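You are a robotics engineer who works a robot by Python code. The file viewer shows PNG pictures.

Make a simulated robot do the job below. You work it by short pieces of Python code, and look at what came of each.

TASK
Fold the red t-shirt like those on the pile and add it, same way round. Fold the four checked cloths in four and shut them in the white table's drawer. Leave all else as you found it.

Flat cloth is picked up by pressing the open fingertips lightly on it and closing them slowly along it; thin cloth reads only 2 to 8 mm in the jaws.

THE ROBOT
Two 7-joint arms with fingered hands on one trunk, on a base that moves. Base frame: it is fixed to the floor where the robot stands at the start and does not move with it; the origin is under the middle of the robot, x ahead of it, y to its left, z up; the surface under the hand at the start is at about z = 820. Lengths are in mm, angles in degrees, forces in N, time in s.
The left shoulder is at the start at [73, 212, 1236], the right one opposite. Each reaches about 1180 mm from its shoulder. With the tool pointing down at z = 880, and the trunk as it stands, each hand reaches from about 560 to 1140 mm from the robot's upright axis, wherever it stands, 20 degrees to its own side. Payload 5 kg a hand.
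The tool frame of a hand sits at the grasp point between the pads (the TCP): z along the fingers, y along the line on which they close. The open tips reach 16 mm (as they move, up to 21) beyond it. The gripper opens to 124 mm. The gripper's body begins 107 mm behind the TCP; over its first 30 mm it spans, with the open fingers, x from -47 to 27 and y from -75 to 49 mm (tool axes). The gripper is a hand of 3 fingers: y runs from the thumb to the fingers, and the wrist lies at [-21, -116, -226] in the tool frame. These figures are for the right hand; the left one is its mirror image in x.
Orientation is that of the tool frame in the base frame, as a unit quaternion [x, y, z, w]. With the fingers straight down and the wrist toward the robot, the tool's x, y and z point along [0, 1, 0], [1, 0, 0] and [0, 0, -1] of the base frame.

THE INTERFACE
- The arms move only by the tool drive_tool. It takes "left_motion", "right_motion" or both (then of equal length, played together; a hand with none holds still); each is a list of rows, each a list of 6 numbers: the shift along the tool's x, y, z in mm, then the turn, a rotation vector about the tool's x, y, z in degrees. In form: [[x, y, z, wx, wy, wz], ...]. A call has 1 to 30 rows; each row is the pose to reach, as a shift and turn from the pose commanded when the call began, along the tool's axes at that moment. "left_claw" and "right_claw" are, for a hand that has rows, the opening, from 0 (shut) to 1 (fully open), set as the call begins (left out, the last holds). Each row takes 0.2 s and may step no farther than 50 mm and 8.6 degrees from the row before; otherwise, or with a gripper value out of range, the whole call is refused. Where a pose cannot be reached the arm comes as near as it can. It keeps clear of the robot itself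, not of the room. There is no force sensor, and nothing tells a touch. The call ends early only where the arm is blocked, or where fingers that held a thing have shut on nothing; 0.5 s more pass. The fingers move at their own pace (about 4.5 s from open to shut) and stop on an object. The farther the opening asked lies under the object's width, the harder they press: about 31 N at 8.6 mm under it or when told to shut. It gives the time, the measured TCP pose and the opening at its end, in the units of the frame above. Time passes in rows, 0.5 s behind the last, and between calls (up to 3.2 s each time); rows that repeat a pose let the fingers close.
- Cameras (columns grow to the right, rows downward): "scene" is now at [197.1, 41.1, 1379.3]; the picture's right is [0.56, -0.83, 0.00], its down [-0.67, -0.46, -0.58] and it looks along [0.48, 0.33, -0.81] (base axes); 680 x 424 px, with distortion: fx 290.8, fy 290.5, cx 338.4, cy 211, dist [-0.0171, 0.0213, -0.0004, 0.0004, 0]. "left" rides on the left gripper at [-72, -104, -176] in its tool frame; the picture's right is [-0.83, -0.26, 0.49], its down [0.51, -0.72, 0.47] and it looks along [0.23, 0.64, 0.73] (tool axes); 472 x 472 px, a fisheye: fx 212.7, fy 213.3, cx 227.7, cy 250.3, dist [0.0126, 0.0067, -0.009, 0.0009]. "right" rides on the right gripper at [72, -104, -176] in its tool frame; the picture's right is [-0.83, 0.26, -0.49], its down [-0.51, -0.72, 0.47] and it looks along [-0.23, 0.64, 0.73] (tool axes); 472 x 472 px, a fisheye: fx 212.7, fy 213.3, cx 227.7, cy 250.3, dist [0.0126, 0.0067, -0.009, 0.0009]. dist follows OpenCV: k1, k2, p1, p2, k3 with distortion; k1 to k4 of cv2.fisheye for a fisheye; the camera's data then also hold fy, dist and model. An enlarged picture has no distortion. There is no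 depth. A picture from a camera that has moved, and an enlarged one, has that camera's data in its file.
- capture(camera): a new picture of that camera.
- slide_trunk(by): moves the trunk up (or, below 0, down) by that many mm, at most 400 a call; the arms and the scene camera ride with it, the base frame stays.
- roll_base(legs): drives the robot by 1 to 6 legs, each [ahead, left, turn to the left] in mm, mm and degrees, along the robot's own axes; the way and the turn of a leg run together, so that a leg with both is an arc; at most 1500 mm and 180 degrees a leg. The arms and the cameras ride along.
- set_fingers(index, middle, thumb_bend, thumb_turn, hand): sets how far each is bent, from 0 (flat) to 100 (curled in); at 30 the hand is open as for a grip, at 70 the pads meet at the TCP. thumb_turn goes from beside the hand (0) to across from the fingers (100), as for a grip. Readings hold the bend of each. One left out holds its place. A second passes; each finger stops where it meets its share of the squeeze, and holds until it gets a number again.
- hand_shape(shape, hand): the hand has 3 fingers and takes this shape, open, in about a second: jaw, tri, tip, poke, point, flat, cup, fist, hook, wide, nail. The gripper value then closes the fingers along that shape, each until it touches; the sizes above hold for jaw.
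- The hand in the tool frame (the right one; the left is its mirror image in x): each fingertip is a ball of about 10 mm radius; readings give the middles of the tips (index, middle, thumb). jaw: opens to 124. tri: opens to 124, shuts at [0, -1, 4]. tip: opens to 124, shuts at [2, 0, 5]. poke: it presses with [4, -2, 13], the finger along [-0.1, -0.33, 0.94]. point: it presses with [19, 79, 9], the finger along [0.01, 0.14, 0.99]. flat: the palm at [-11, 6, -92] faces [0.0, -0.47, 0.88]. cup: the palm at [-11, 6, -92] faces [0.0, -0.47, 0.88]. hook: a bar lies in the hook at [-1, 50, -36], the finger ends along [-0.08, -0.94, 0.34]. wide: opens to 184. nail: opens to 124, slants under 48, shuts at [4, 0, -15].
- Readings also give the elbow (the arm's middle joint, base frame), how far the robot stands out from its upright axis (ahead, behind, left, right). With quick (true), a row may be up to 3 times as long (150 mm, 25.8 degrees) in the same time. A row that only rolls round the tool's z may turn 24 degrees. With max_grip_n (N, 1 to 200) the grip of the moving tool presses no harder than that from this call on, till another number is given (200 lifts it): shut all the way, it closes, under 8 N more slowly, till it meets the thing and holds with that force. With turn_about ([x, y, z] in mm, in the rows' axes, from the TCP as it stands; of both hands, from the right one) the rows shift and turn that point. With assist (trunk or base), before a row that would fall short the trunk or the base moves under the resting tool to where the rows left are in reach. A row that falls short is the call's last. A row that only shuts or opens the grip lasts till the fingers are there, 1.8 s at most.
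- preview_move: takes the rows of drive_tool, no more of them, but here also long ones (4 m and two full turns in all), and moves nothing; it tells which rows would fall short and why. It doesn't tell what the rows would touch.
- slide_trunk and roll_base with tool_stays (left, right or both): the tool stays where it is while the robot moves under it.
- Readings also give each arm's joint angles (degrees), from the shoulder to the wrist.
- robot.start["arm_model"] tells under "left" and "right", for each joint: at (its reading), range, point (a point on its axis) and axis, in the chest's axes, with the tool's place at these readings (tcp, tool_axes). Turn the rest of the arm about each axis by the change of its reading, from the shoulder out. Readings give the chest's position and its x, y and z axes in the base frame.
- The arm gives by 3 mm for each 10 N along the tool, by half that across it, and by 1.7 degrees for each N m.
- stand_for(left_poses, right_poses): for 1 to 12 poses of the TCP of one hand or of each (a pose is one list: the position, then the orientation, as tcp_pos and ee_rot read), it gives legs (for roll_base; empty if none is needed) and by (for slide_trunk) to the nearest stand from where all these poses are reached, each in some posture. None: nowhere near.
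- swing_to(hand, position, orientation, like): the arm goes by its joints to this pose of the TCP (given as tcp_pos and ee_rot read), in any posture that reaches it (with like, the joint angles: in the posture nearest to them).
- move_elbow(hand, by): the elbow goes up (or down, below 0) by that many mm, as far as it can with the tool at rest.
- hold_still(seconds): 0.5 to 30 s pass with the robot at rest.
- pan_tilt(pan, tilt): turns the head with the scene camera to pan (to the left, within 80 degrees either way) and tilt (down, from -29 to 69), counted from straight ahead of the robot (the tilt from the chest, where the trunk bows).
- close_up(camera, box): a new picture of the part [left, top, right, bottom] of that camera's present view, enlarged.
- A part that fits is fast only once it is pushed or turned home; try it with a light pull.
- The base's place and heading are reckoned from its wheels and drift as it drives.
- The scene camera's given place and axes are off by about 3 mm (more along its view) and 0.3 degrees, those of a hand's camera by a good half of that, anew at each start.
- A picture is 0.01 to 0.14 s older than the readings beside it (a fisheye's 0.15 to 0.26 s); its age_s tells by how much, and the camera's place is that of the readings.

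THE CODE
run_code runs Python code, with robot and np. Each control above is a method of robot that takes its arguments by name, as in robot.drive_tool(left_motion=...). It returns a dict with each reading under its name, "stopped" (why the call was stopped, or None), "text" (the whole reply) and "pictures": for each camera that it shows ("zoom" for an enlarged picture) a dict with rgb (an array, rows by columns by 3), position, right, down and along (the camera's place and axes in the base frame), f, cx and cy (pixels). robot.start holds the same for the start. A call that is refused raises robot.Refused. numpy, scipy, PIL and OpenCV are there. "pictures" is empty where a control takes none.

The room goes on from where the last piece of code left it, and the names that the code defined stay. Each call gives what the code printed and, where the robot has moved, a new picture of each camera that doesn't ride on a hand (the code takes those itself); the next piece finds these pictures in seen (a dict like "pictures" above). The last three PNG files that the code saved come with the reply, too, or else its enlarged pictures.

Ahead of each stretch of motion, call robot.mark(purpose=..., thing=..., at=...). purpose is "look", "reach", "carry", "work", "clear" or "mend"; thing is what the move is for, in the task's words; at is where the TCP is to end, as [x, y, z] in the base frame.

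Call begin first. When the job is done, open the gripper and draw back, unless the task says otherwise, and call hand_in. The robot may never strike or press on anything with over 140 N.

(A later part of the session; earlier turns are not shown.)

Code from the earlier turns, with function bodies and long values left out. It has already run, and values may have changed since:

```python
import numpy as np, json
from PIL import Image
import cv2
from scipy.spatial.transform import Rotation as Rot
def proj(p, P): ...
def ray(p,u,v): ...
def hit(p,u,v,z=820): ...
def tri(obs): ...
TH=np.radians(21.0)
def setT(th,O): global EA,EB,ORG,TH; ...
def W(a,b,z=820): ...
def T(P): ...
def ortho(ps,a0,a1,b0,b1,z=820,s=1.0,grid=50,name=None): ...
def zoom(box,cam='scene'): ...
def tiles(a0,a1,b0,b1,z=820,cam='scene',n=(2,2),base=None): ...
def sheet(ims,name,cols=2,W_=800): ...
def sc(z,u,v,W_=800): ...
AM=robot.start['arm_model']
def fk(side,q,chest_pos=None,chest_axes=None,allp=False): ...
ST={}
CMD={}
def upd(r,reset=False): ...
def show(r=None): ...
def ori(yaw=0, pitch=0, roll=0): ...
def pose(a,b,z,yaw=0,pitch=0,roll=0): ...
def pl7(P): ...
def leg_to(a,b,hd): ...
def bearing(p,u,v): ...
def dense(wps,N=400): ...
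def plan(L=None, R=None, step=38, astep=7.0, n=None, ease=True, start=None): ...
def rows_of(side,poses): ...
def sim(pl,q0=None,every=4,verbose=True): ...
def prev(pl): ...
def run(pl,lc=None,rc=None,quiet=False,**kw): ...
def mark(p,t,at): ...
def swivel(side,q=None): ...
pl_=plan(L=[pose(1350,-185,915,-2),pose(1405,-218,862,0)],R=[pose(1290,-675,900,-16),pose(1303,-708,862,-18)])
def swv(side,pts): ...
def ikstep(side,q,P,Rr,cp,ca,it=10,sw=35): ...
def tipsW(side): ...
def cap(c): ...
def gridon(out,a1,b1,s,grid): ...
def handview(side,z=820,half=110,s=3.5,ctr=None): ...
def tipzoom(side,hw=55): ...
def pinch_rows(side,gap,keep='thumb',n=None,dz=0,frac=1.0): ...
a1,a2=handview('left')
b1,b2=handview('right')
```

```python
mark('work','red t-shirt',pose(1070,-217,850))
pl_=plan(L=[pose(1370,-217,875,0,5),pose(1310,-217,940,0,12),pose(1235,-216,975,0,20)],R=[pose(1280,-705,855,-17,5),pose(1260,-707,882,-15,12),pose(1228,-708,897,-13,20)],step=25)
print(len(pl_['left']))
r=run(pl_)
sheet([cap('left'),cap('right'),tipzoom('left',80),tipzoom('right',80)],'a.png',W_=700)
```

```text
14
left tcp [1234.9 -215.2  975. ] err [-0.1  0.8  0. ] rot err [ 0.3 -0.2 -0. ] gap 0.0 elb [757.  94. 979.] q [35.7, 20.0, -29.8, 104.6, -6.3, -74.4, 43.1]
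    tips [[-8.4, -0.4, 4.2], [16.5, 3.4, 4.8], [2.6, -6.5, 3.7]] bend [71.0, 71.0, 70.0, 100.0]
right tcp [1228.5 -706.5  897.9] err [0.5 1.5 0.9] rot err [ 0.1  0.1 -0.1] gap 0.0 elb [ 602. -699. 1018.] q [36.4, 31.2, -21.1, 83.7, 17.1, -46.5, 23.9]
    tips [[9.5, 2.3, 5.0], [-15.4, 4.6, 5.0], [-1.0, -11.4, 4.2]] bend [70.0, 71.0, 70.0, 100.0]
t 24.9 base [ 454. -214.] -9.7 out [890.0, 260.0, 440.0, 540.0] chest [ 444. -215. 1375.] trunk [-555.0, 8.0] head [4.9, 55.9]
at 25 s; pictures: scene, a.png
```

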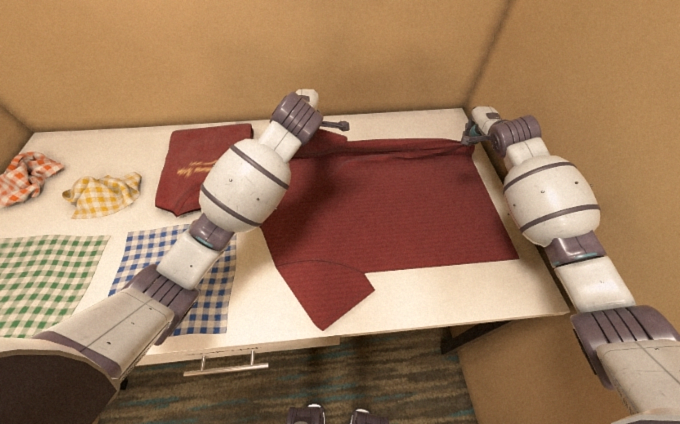

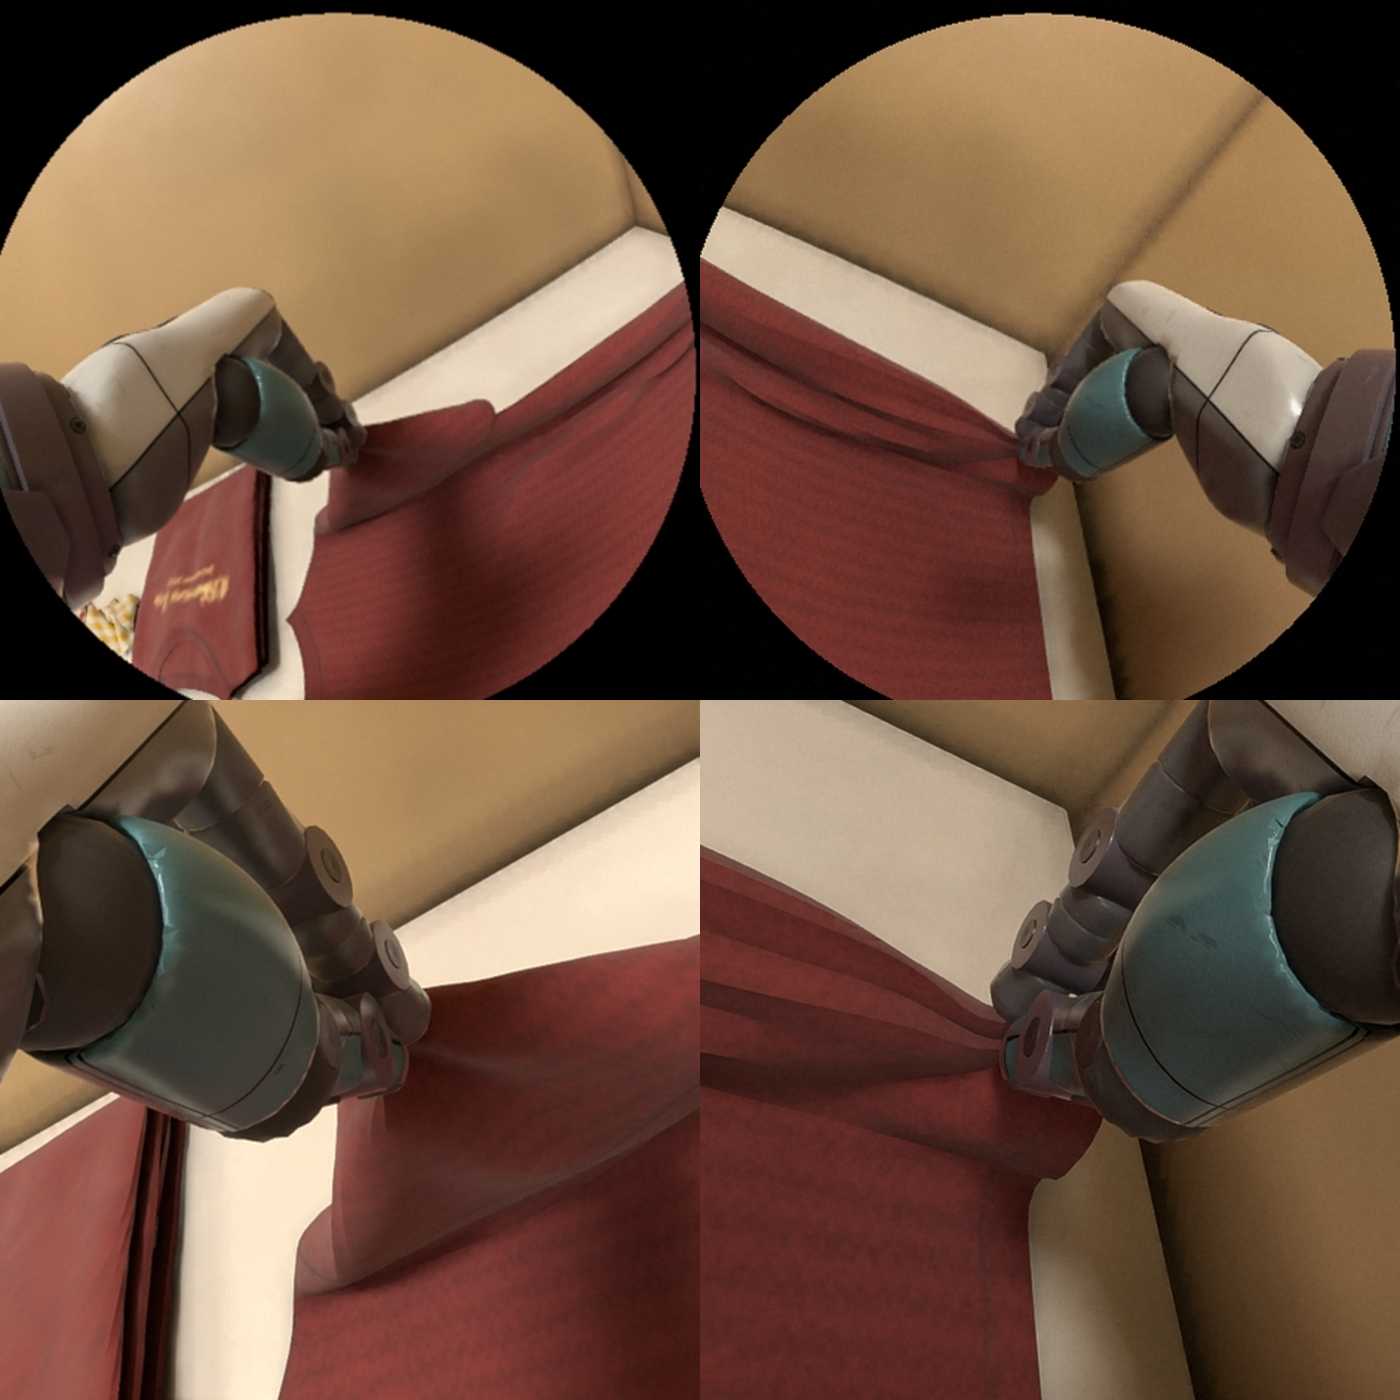

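```python
sheet([zoom([270,100,400,180]),zoom([380,100,510,180]),zoom([200,150,472,400],'left'),zoom([0,130,260,390],'right')],'a.png')
```

```text
at 28 s; pictures: a.png
```

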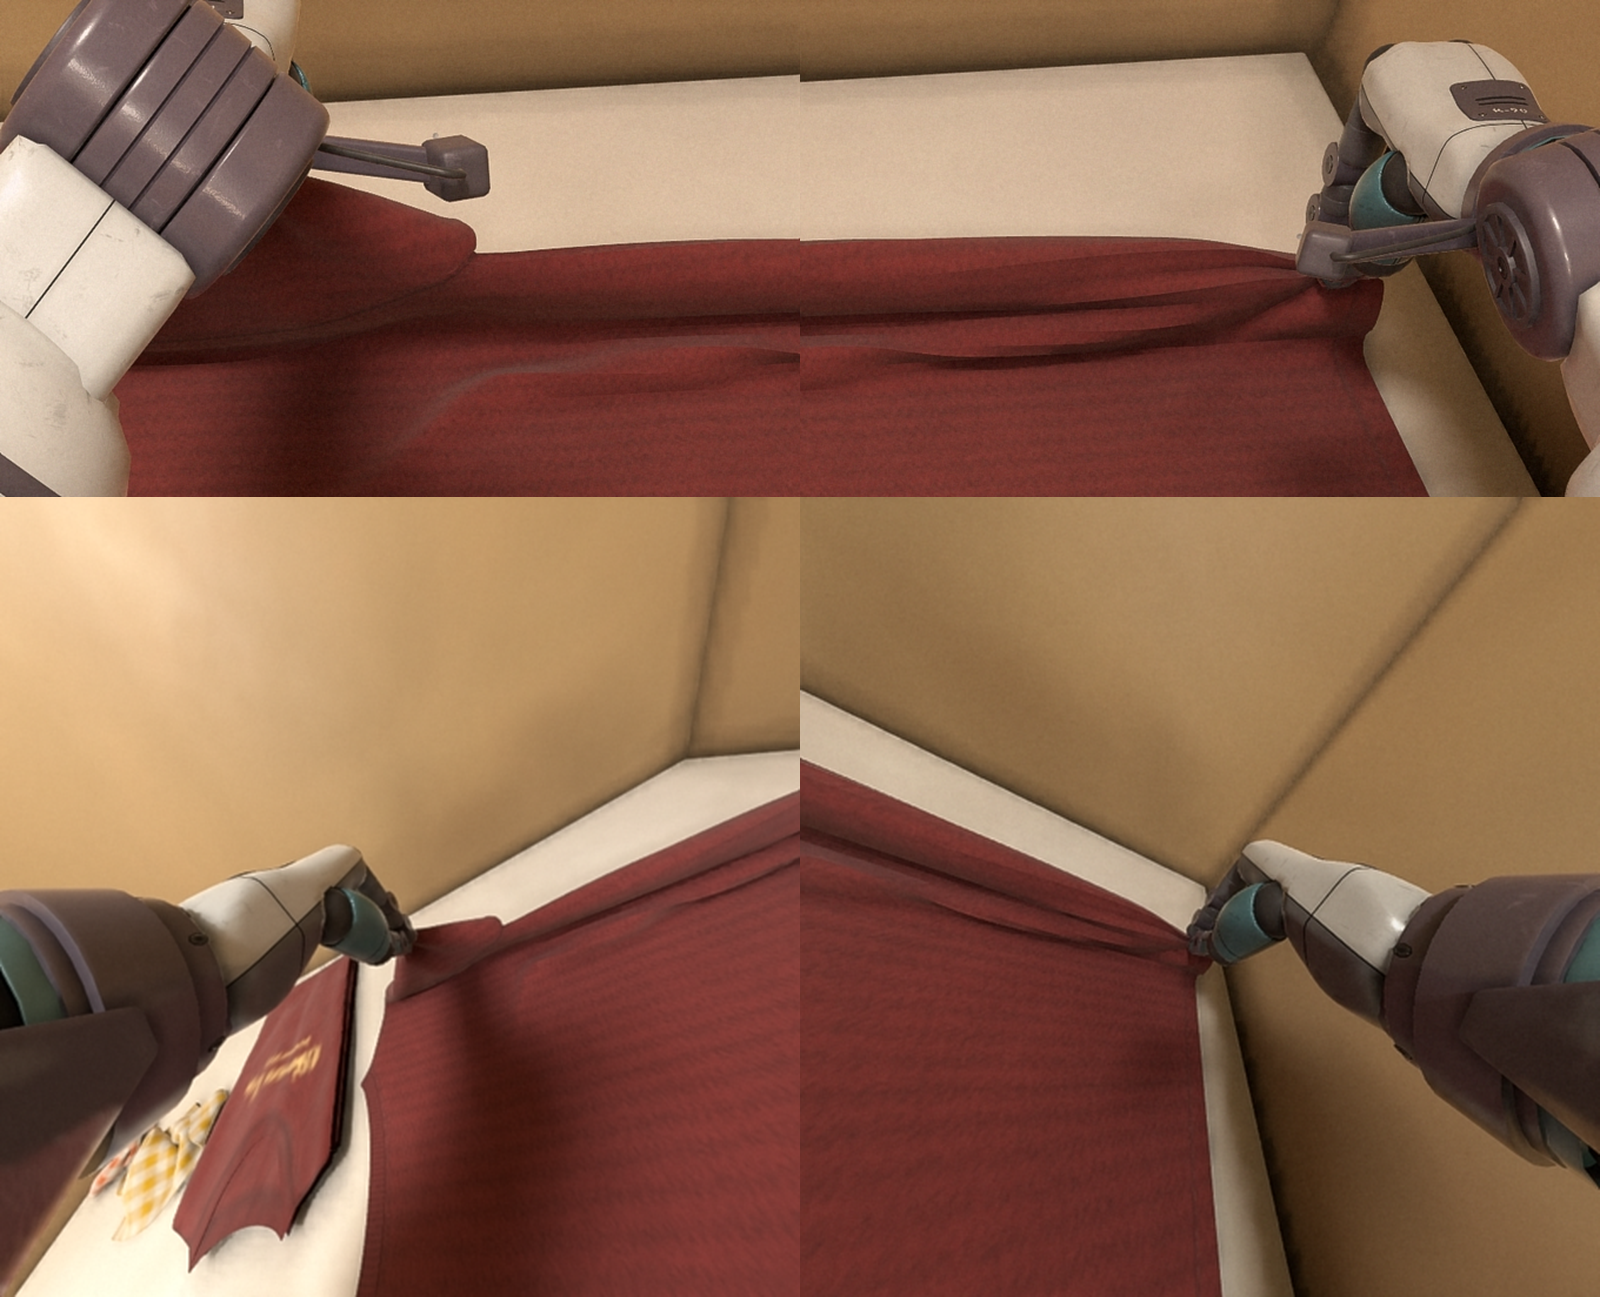

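```python
pl_=plan(L=[pose(1215,-210,1040,0,20),pose(1190,-205,1085,0,20)],R=[pose(1212,-712,945,-14,20),pose(1190,-714,975,-15,20)],step=25)
sim(pl_,every=30)
r=run(pl_)
sheet([zoom([260,90,400,200]),zoom([380,90,520,200]),zoom([200,150,472,420],'left'),zoom([0,150,270,420],'right')],'a.png')
```

```text
left 7 tcp [1190. -205. 1085.] elb [ 790.  116. 1010.] wr [1004. -184. 1257.] q [ 41.  24. -30. 117.  -1. -89.  43.] e 0.0
   right 7 tcp [1190. -714.  975.] elb [ 585. -696. 1008.] wr [1005. -687. 1147.] q [ 33.  31. -12.  95.  17. -58.  21.] e 0.0
left tcp [1189.6 -204.6 1084.9] err [-0.4  0.4 -0.1] rot err [0.2 0.  0.1] gap 0.0 elb [ 782.  100. 1000.] q [39.4, 21.4, -28.0, 116.8, -2.1, -88.9, 39.8]
    tips [[-8.4, -0.4, 4.2], [16.4, 5.1, 5.3], [2.6, -6.5, 3.7]] bend [71.0, 71.0, 70.0, 100.0]
right tcp [1189.9 -712.8  975.9] err [-0.1  1.2  0.9] rot err [-0.1  0.   0.3] gap 0.0 elb [ 580. -724. 1029.] q [34.6, 34.9, -17.7, 95.5, 17.6, -56.7, 27.0]
    tips [[9.5, 2.3, 5.0], [-15.4, 4.6, 5.0], [-1.0, -11.4, 4.2]] bend [70.0, 71.0, 70.0, 100.0]
t 33.9 base [ 454. -214.] -9.7 out [860.0, 260.0, 460.0, 570.0] chest [ 444. -215. 1375.] trunk [-555.0, 8.0] head [4.9, 55.9]
at 34 s; pictures: scene, a.png
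```

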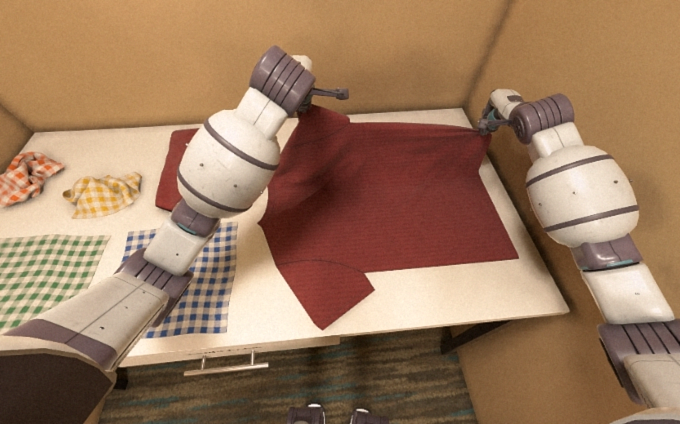

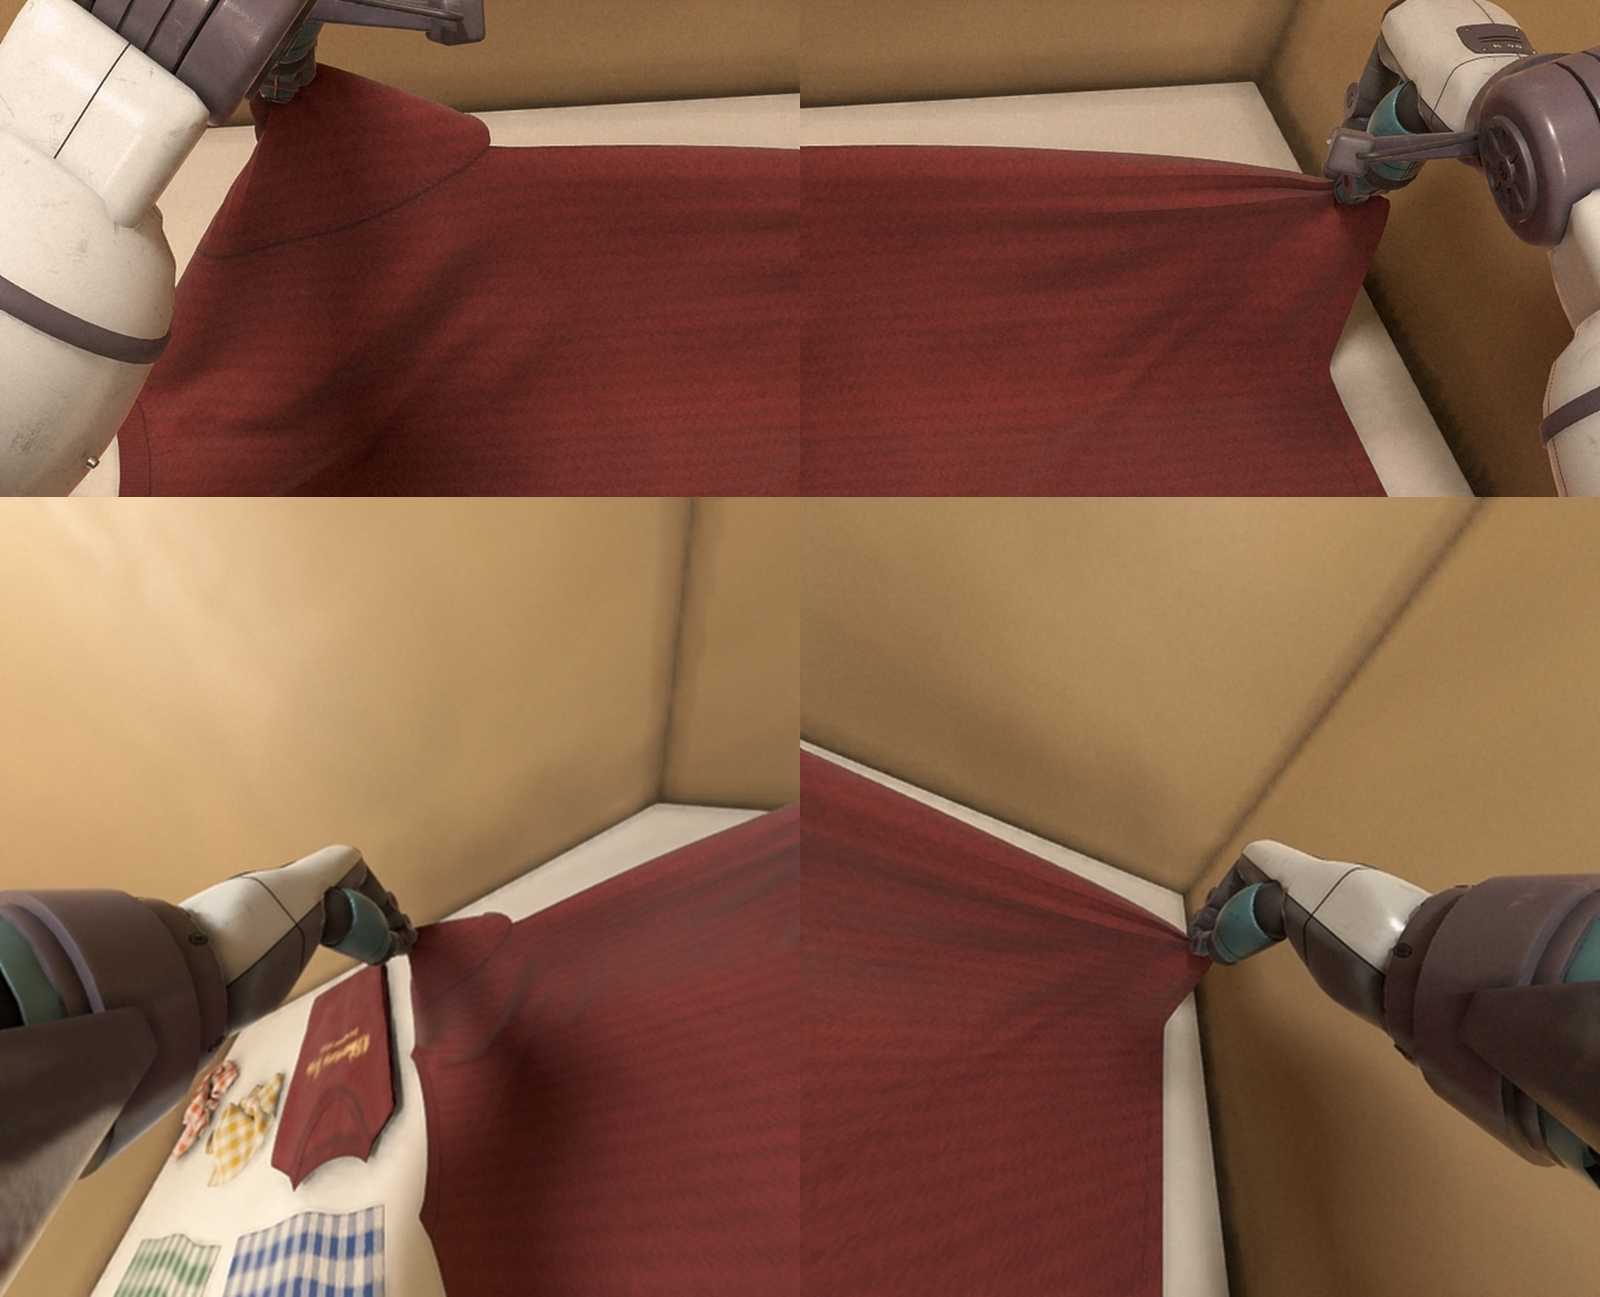

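```python
zz=zoom([380,90,520,200]); print('hem touch',T(hit(*sc(zz,532,372),826)).round())
zl=zoom([200,150,472,420],'left'); print('neck pt',T(hit(*sc(zl,412,1055-497),826)).round(), T(hit(*sc(zl,420,1217-497),826)).round())
print(swivel('left'),swivel('right'))
def chest_at(a,b,hd):
    x,y,h=ST['robot x, y, heading']; dR=Rot.from_euler('z',TH+np.radians(hd)-np.radians(h))
    return W(a,b,0)+dR.apply(np.array(ST['chest position'])-[x,y,0]), dR.apply(ST['chest axes'])
def check(stand,L=(),R=(),sw=35):
    cp,ca=chest_at(*stand)
    for k,ps in(('left',L),('right',R)):
        q=ST[k+'_joint angles']
        for P,Rr in ps:
            q,e,pts=ikstep(k,q,P,Rr,cp,ca,it=25,sw=sw)
            print('  ',stand,k,'tcp',T(P).round(),'elb',T(pts[3]).round(),'wr',T(pts[5]).round(),'q',q.round(),'e',round(e,1))
for st in [(454,-214,-10),(330,-190,-10),(230,-190,-10)]:
    check(st,L=[pose(1190,-205,1085,0,20),pose(1020,-210,850,0,35)],R=[pose(1190,-714,975,-15,20),pose(1125,-714,850,-15,35)],sw=40)
for st in [(230,-190,-10),(200,-200,0),(200,-150,-15)]:
    check(st,L=[pose(750,-212,838,0,0),pose(990,-210,1085,0,-20),pose(1170,-210,850,0,-35)],R=[pose(870,-714,838,0,0),pose(990,-714,975,0,-20),pose(1060,-714,850,0,-35)],sw=40)
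```

```text
hem touch [1143. -739.  826.]
neck pt [1178.  -59.  826.] [1022.  -46.  826.]
31.87792393482301 41.375891287901844
   (454, -214, -10) left tcp [1190. -205. 1085.] elb [ 803.  139. 1030.] wr [1004. -184. 1257.] q [ 43.  27. -34. 117.   1. -89.  47.] e 0.0
   (454, -214, -10) left tcp [1020. -210.  850.] elb [605. 211. 959.] wr [ 796. -189.  968.] q [ 14.  33. -50. 119. -44. -70.  77.] e 0.0
   (454, -214, -10) right tcp [1190. -714.  975.] elb [ 580. -717. 1024.] wr [1005. -687. 1147.] q [ 35.  34. -17.  95.  18. -57.  25.] e 0.0
   (454, -214, -10) right tcp [1125. -714.  850.] elb [ 460. -673.  962.] wr [ 903. -677.  968.] q [ 15.  30. -11.  95.  -5. -28.  38.] e 0.0
   (330, -190, -10) left tcp [1190. -205. 1085.] elb [ 737.  116. 1070.] wr [1004. -184. 1257.] q [ 53.  23. -36.  97.   4. -79.  45.] e 0.0
   (330, -190, -10) left tcp [1020. -210.  850.] elb [547. 178. 954.] wr [ 796. -189.  968.] q [ 23.  27. -46. 105. -37. -62.  73.] e 0.0
   (330, -190, -10) right tcp [1190. -714.  975.] elb [ 567. -673. 1080.] wr [1005. -687. 1147.] q [ 51.  29. -26.  71.  21. -48.  22.] e 0.0
   (330, -190, -10) right tcp [1125. -714.  850.] elb [ 461. -652.  996.] wr [ 903. -677.  968.] q [ 33.  28. -20.  75.  -3. -23.  39.] e 0.0
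   (230, -190, -10) left tcp [1190. -205. 1085.] elb [ 677.   79. 1114.] wr [1004. -184. 1257.] q [ 61.  19. -37.  78.   6. -68.  42.] e 0.0
   (230, -190, -10) left tcp [1020. -210.  850.] elb [499. 140. 965.] wr [ 796. -189.  968.] q [ 31.  23. -42.  93. -33. -54.  71.] e 0.0
   (230, -190, -10) right tcp [1190. -714.  975.] elb [ 566. -623. 1155.] wr [1005. -687. 1147.] q [ 66.  21. -33.  43.  25. -37.  16.] e 0.0
   (230, -190, -10) right tcp [1125. -714.  850.] elb [ 469. -626. 1044.] wr [ 903. -677.  968.] q [ 48.  23. -28.  53.  -6. -16.  43.] e 0.0
   (230, -190, -10) left tcp [ 750. -212.  838.] elb [449. 200. 964.] wr [ 634. -191. 1063.] q [ 24.  30. -47. 121.  -1. -91.  62.] e 0.0
   (230, -190, -10) left tcp [ 990. -210. 1085.] elb [ 684.   90. 1128.] wr [ 958. -189. 1336.] q [  63.   21.  -36.   88.   35. -109.   44.] e 0.0
   (230, -190, -10) left tcp [1170. -210.  850.] elb [ 398.    5. 1837.] wr [ 560.   -7. 2249.] q [170.   2.  -7.   2.  76. -21. -38.] e 1854.1
   (230, -190, -10) right tcp [ 870. -714.  838.] elb [ 317. -690. 1007.] wr [ 754. -735. 1063.] q [ 28.  34. -11.  87.  38. -64.  -3.] e 0.0
   (230, -190, -10) right tcp [ 990. -714.  975.] elb [ 525. -678. 1152.] wr [ 958. -735. 1226.] q [ 64.  28. -29.  58.  42. -86.  -4.] e 0.0
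   (230, -190, -10) right tcp [1060. -714.  850.] elb [-139. -577. 1082.] wr [-424. -784.  814.] q [ 145.  147.   61.    2.   80. -115. -172.] e 1774.6
   (200, -200, 0) left tcp [ 750. -212.  838.] elb [407. 177. 967.] wr [ 634. -191. 1063.] q [ 32.  24. -53. 114.   2. -87.  57.] e 0.0
   (200, -200, 0) left tcp [ 990. -210. 1085.] elb [ 639.   64. 1161.] wr [ 958. -189. 1336.] q [  69.   10.  -42.   75.   34. -104.   38.] e 0.0
   (200, -200, 0) left tcp [1170. -210.  850.] elb [ 663. -113. 1264.] wr [1077. -257. 1198.] q [ 82. -11. -46.  15.  34. -73.  12.] e 160.1
   (200, -200, 0) right tcp [ 870. -714.  838.] elb [ 317. -700. 1003.] wr [ 754. -735. 1063.] q [ 20.  36.   1.  89.  37. -65.  -2.] e 0.0
   (200, -200, 0) right tcp [ 990. -714.  975.] elb [ 525. -691. 1143.] wr [ 958. -735. 1226.] q [ 58.  37. -21.  61.  42. -87.  -3.] e 0.0
   (200, -200, 0) right tcp [1060. -714.  850.] elb [ 247. -882. 1468.] wr [  330. -1313.  1530.] q [145.  77.  13.   2.  90. 106. 172.] e 1193.2
   (200, -150, -15) left tcp [ 750. -212.  838.] elb [465. 207. 965.] wr [ 634. -191. 1063.] q [ 26.  28. -45. 118.  -1. -92.  64.] e 0.0
   (200, -150, -15) left tcp [ 990. -210. 1085.] elb [ 682.   96. 1139.] wr [ 958. -189. 1336.] q [  64.   22.  -35.   84.   34. -108.   44.] e 0.0
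   (200, -150, -15) left tcp [1170. -210.  850.] elb [  71.  346. 1695.] wr [ -66.  650. 1987.] q [  46.  147.  115.    2.  124.  -65. -172.] e 2200.3
   (200, -150, -15) right tcp [ 870. -714.  838.] elb [ 320. -653. 1033.] wr [ 754. -735. 1063.] q [ 39.  31. -19.  75.  42. -61.  -9.] e 0.0
   (200, -150, -15) right tcp [ 990. -714.  975.] elb [ 534. -607. 1222.] wr [ 958. -735. 1226.] q [ 76.  19. -35.  34.  44. -78. -14.] e 0.0
   (200, -150, -15) right tcp [1060. -714.  850.] elb [ 625. -413. 1310.] wr [1061. -466. 1249.] q [ 88.  -6. -43.   9.  42. -56. -29.] e 359.1
at 36 s; pictures: 091_zoom.png, 092_zoom.png
```

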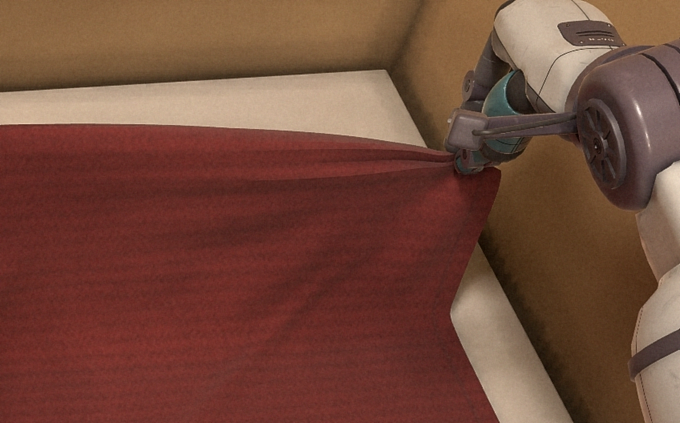

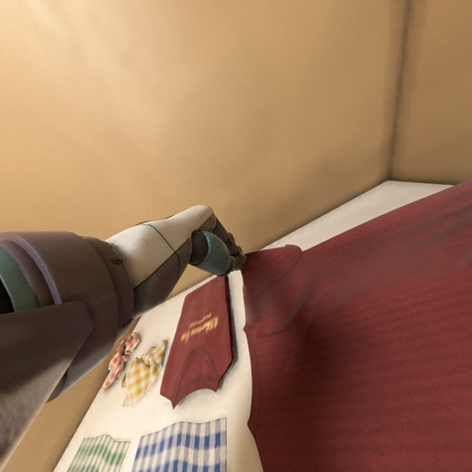

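```python
pl_=plan(L=[pose(1120,-204,1000,-3,26),pose(1068,-205,915,-5,33),pose(1048,-206,856,-6,38)],R=[pose(1170,-714,935,-17,26),pose(1158,-715,890,-17,33),pose(1160,-715,853,-17,38)],step=28)
sim(pl_,every=4); prev(pl_)
r=run(pl_)
sheet([zoom([240,110,400,240]),zoom([370,110,530,240]),zoom([180,130,472,420],'left'),zoom([0,130,290,420],'right')],'a.png')
```

```text
left 3 tcp [1160. -204. 1052.] elb [750. 132. 987.] wr [ 968. -179. 1216.] q [ 35.  25. -31. 120.  -5. -85.  44.] e 0.0
   left 7 tcp [1105. -204.  979.] elb [663. 165. 956.] wr [ 899. -170. 1124.] q [ 22.  27. -33. 124. -16. -73.  49.] e 0.0
   left 11 tcp [1061. -205.  898.] elb [587. 192. 946.] wr [ 841. -163. 1019.] q [ 11.  29. -37. 121. -33. -60.  61.] e 0.0
   left 15 tcp [1048. -206.  856.] elb [562. 198. 944.] wr [ 821. -161.  962.] q [  8.  29. -39. 117. -44. -54.  70.] e 0.0
   right 3 tcp [1181. -714.  960.] elb [ 565. -690.  997.] wr [ 990. -682. 1124.] q [ 30.  30. -12.  96.  14. -55.  23.] e 0.0
   right 7 tcp [1166. -714.  924.] elb [ 528. -676.  976.] wr [ 961. -674. 1070.] q [ 24.  29. -10.  97.   7. -46.  27.] e 0.0
   right 11 tcp [1158. -715.  880.] elb [ 498. -659.  959.] wr [ 939. -670. 1001.] q [ 19.  28. -10.  94.  -3. -33.  34.] e 0.0
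   right 15 tcp [1160. -715.  853.] elb [ 491. -649.  952.] wr [ 934. -668.  959.] q [ 18.  26. -11.  91. -12. -26.  41.] e 0.0
preview: every row is in reach
left tcp [1047.8 -206.5  855.7] err [-0.2 -0.5 -0.3] rot err [0.3 0.  0.3] gap 0.0 elb [541. 180. 934.] q [5.5, 26.3, -35.0, 117.1, -43.3, -51.1, 65.8]
    tips [[-8.4, -0.4, 4.2], [16.4, 5.1, 5.3], [2.6, -6.5, 3.7]] bend [71.0, 71.0, 70.0, 100.0]
right tcp [1159.8 -713.6  853.8] err [-0.2  1.4  0.8] rot err [-0.1  0.1  0.1] gap 0.0 elb [ 491. -637.  947.] q [17.5, 24.8, -8.9, 90.8, -10.1, -25.6, 37.3]
    tips [[8.3, 0.8, 4.3], [-15.4, 4.6, 5.0], [-1.0, -11.4, 4.2]] bend [71.0, 71.0, 70.0, 100.0]
t 39.2 base [ 454. -214.] -9.7 out [810.0, 260.0, 500.0, 500.0] chest [ 443. -215. 1376.] trunk [-555.0, 8.0] head [4.9, 55.9]
at 39 s; pictures: scene, a.png
```

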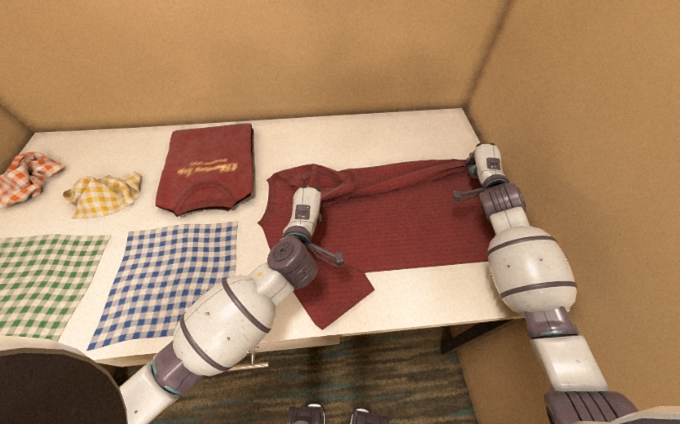

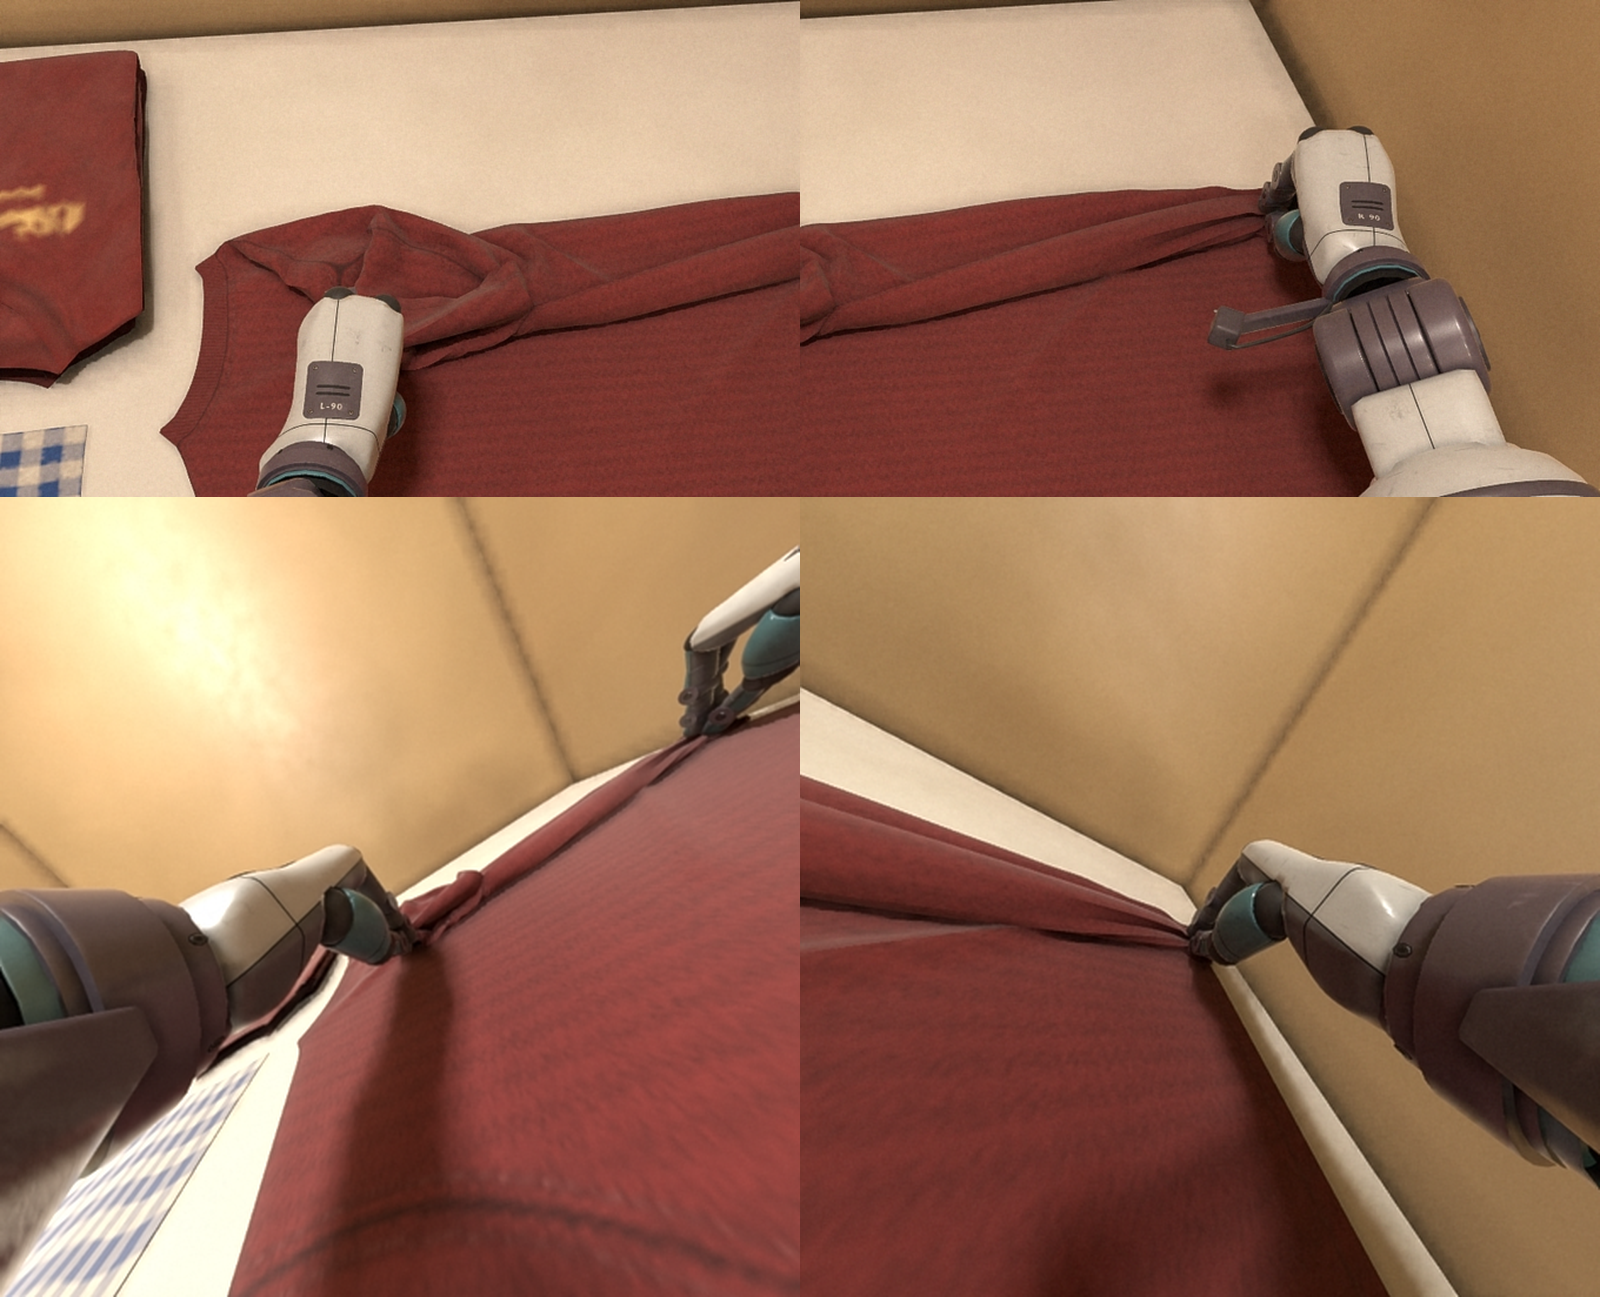

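```python
def smap(a0,a1,b0,b1,z=824,s=1.6,n=(2,3),name='a.png',grid=50,gain=1.0):
    ps=tiles(a0,a1,b0,b1,z=z,n=n)
    im=ortho(ps,a0,a1,b0,b1,z=z,s=s,grid=0)
    if gain!=1: im=np.clip(255*(im/255.)**(1/gain),0,255).astype(np.uint8)
    g=gridon(im,a1,b1,s,grid)
    if name: Image.fromarray(g).save(name)
    return ps
ps=smap(680,1350,-820,30,z=828,s=1.8,gain=1.4)
```

```text
at 40 s; pictures: a.png
```

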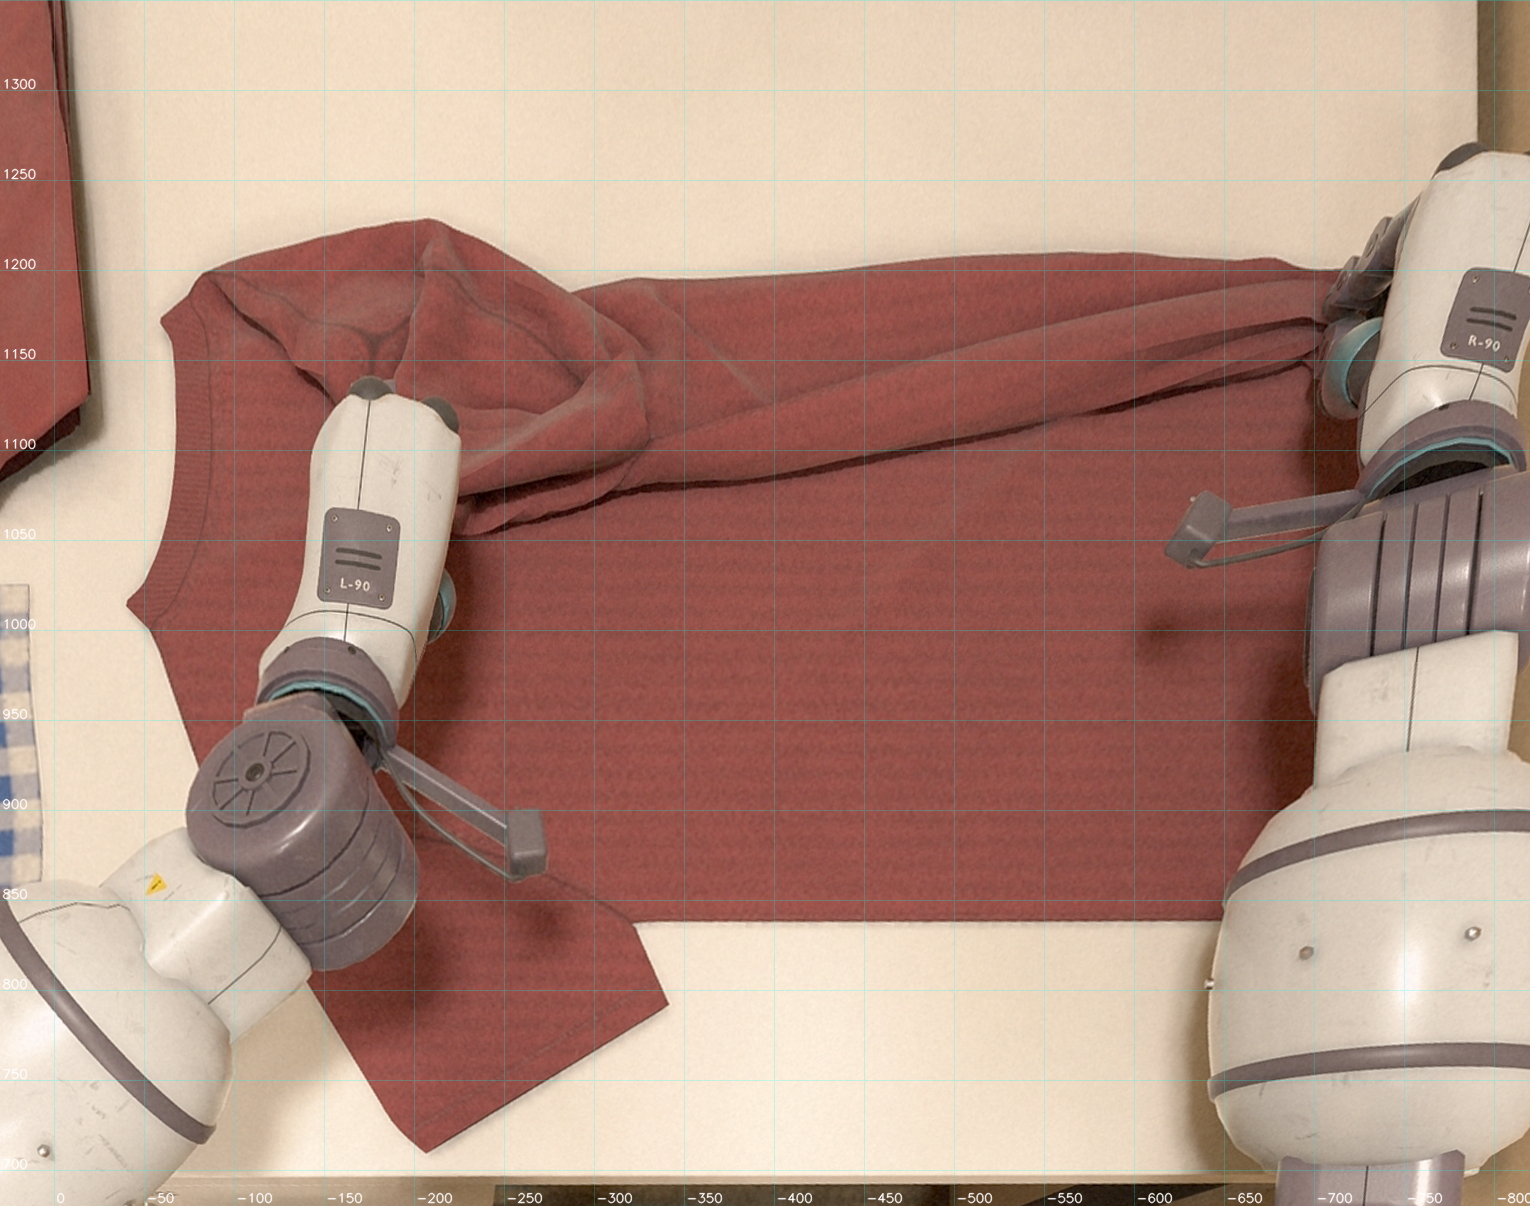

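```python
mark('mend','red t-shirt',pose(1022,-212,856))
pl_=plan(L=[pose(1085,-206,975,-4,30),pose(1190,-208,1072,0,20),pose(1275,-208,1045,0,12),pose(1330,-208,1005,0,10)],
         R=[pose(1170,-708,895,-17,30),pose(1205,-708,935,-15,20),pose(1250,-708,905,-15,12),pose(1272,-708,880,-15,10)],step=35)
sim(pl_,every=6); prev(pl_)
r=run(pl_)
sheet([zoom([240,90,400,220]),zoom([370,90,530,220]),zoom([180,130,472,420],'left'),zoom([0,130,290,420],'right')],'a.png')
```

```text
left 5 tcp [1067. -206.  936.] elb [608. 187. 948.] wr [ 850. -167. 1062.] q [ 14.  29. -36. 124. -28. -65.  57.] e 0.0
   left 11 tcp [1168. -208. 1067.] elb [765. 124. 996.] wr [ 978. -184. 1233.] q [ 37.  24. -31. 119.  -4. -87.  44.] e 0.0
   left 17 tcp [1296. -208. 1033.] elb [ 839.   83. 1046.] wr [1138. -187. 1232.] q [ 49.  21. -31.  95.   7. -82.  39.] e 0.0
   left 21 tcp [1330. -208. 1005.] elb [ 850.   70. 1054.] wr [1177. -187. 1207.] q [ 51.  19. -31.  87.   8. -77.  38.] e 0.0
   right 5 tcp [1165. -709.  880.] elb [ 508. -660.  962.] wr [ 948. -666. 1007.] q [ 21.  28. -11.  94.  -2. -35.  33.] e 0.0
   right 11 tcp [1197. -708.  933.] elb [ 576. -683.  996.] wr [1007. -678. 1099.] q [ 31.  29. -14.  92.  13. -52.  23.] e 0.0
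   right 17 tcp [1259. -708.  896.] elb [ 663. -671. 1036.] wr [1101. -688. 1095.] q [ 44.  26. -20.  74.  19. -55.  18.] e 0.0
   right 21 tcp [1272. -708.  880.] elb [ 678. -665. 1042.] wr [1119. -689. 1082.] q [ 46.  25. -22.  70.  20. -54.  18.] e 0.0
preview: every row is in reach
left tcp [1329.2 -208.4 1004.9] err [-0.8 -0.4 -0.1] rot err [-0.1 -0.1 -0. ] gap 0.0 elb [ 840.   49. 1039.] q [48.9, 16.2, -26.6, 87.0, 5.0, -77.4, 34.3]
    tips [[-8.8, -1.3, 3.6], [16.4, 5.1, 5.3], [2.6, -6.5, 3.7]] bend [71.0, 71.0, 70.0, 100.0]
right tcp [1272.1 -706.8  880.9] err [0.1 1.2 0.9] rot err [-0.3  0.   0.1] gap 0.0 elb [ 676. -678. 1049.] q [46.5, 26.9, -25.0, 70.1, 21.0, -52.8, 20.6]
    tips [[8.3, 0.8, 4.3], [-15.4, 4.6, 5.0], [-1.0, -11.4, 4.2]] bend [71.0, 71.0, 70.0, 100.0]
t 44.6 base [ 454. -214.] -9.7 out [940.0, 260.0, 420.0, 500.0] chest [ 443. -214. 1375.] trunk [-555.0, 8.0] head [4.9, 55.9]
at 45 s; pictures: scene, a.png
```

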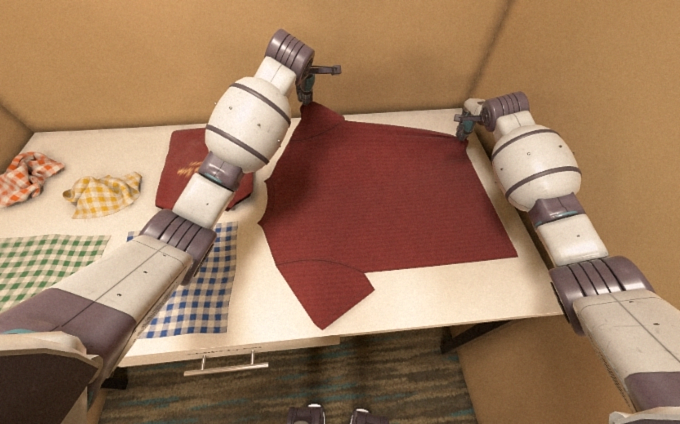

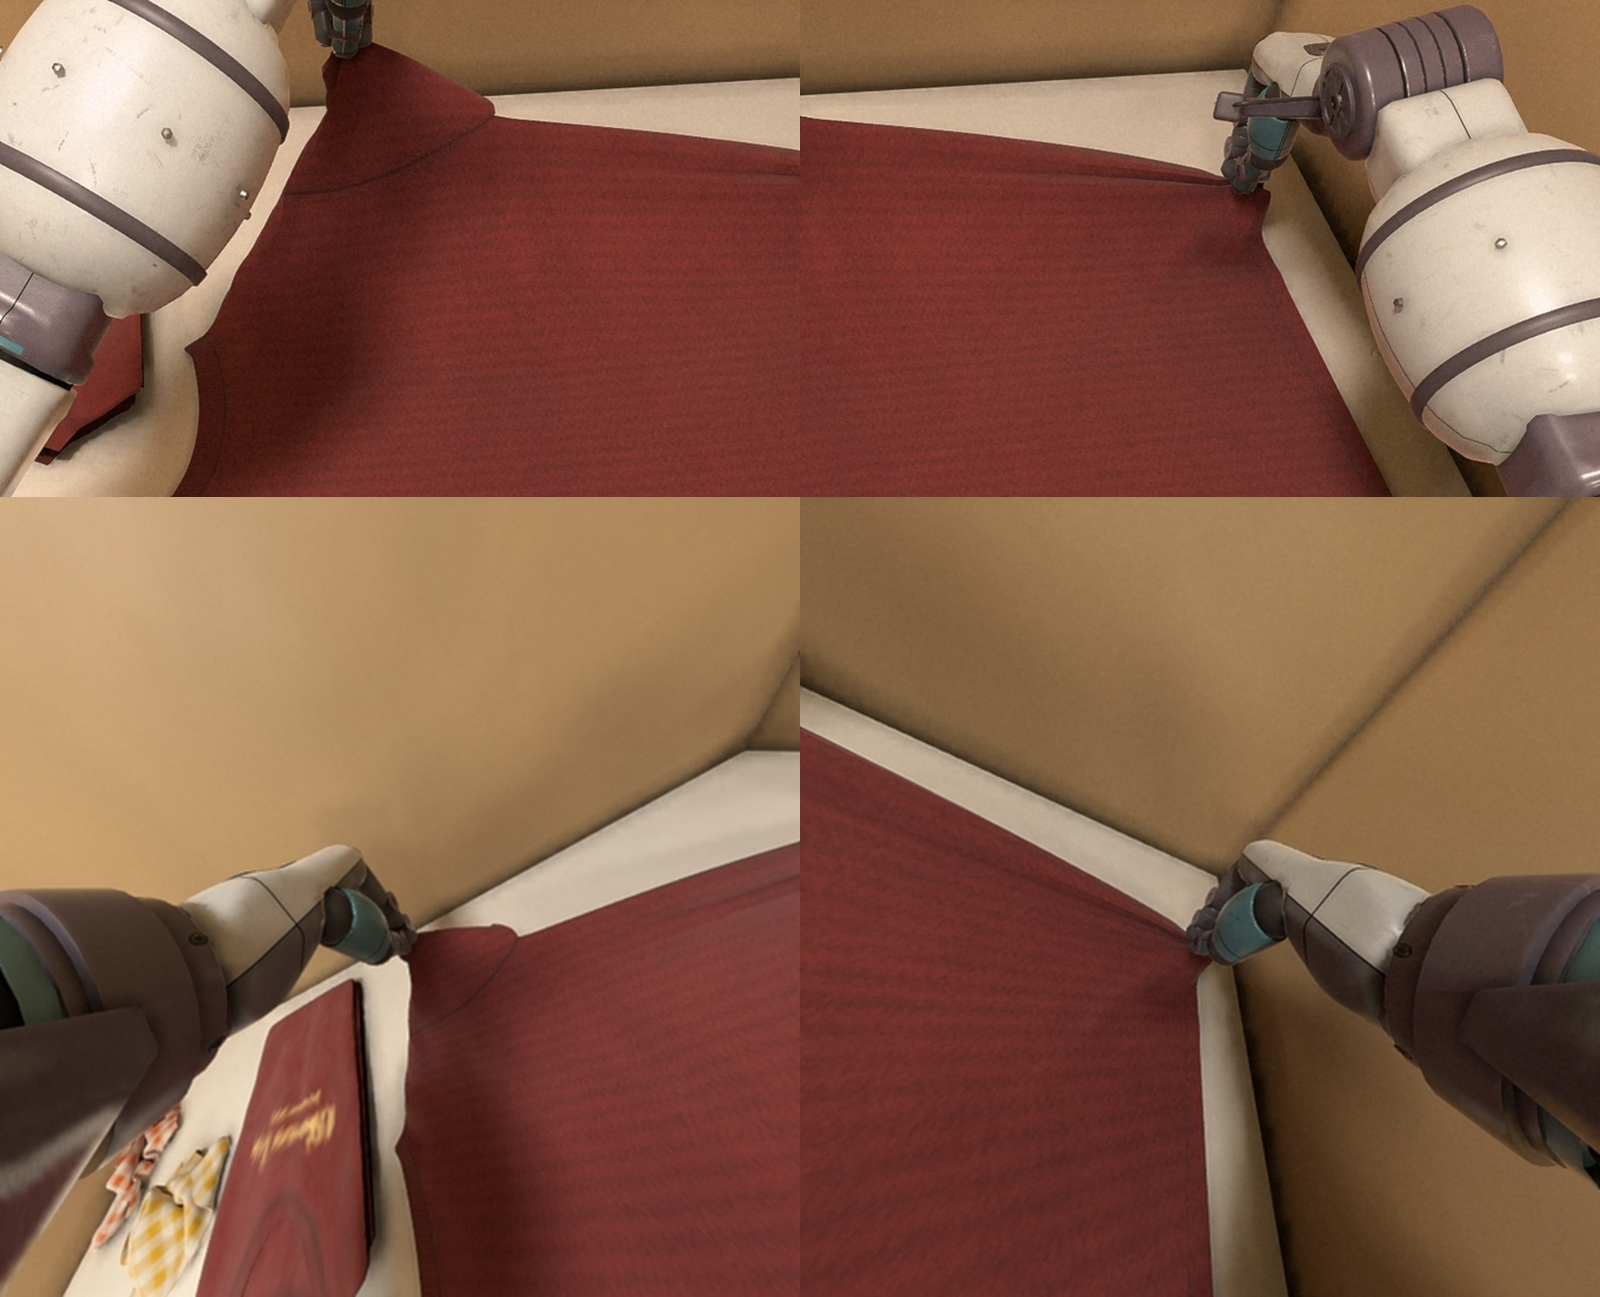

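```python
zs=zoom([240,90,400,220]); zl=zoom([180,130,472,420],'left'); zs2=zoom([370,90,530,220])
for n,o in dict(armpit=[sc(zs,495,115),sc(zl,520,936-497)],shoulder=[sc(zs,287,193),sc(zl,411,1033-497)],neck=[sc(zs,185,349),sc(zl,396,1152-497)]).items():
    X,e=tri(o); print(n,T(X).round(),np.round(e,1))
print('neck',T(hit(*sc(zs,185,349),826)).round(),'hem touch',T(hit(*sc(zs2,462,232),826)).round())
ps=smap(680,1350,-820,30,z=826,s=1.4,gain=1.4)
```

```text
armpit [1305. -320.  934.] [1.2 1.2]
shoulder [1268. -144.  897.] [0.4 0.4]
neck [1174.  -51.  820.] [1.5 1.5]
neck [1170.  -51.  826.] hem touch [1242. -730.  826.]
at 45 s; pictures: a.png
```

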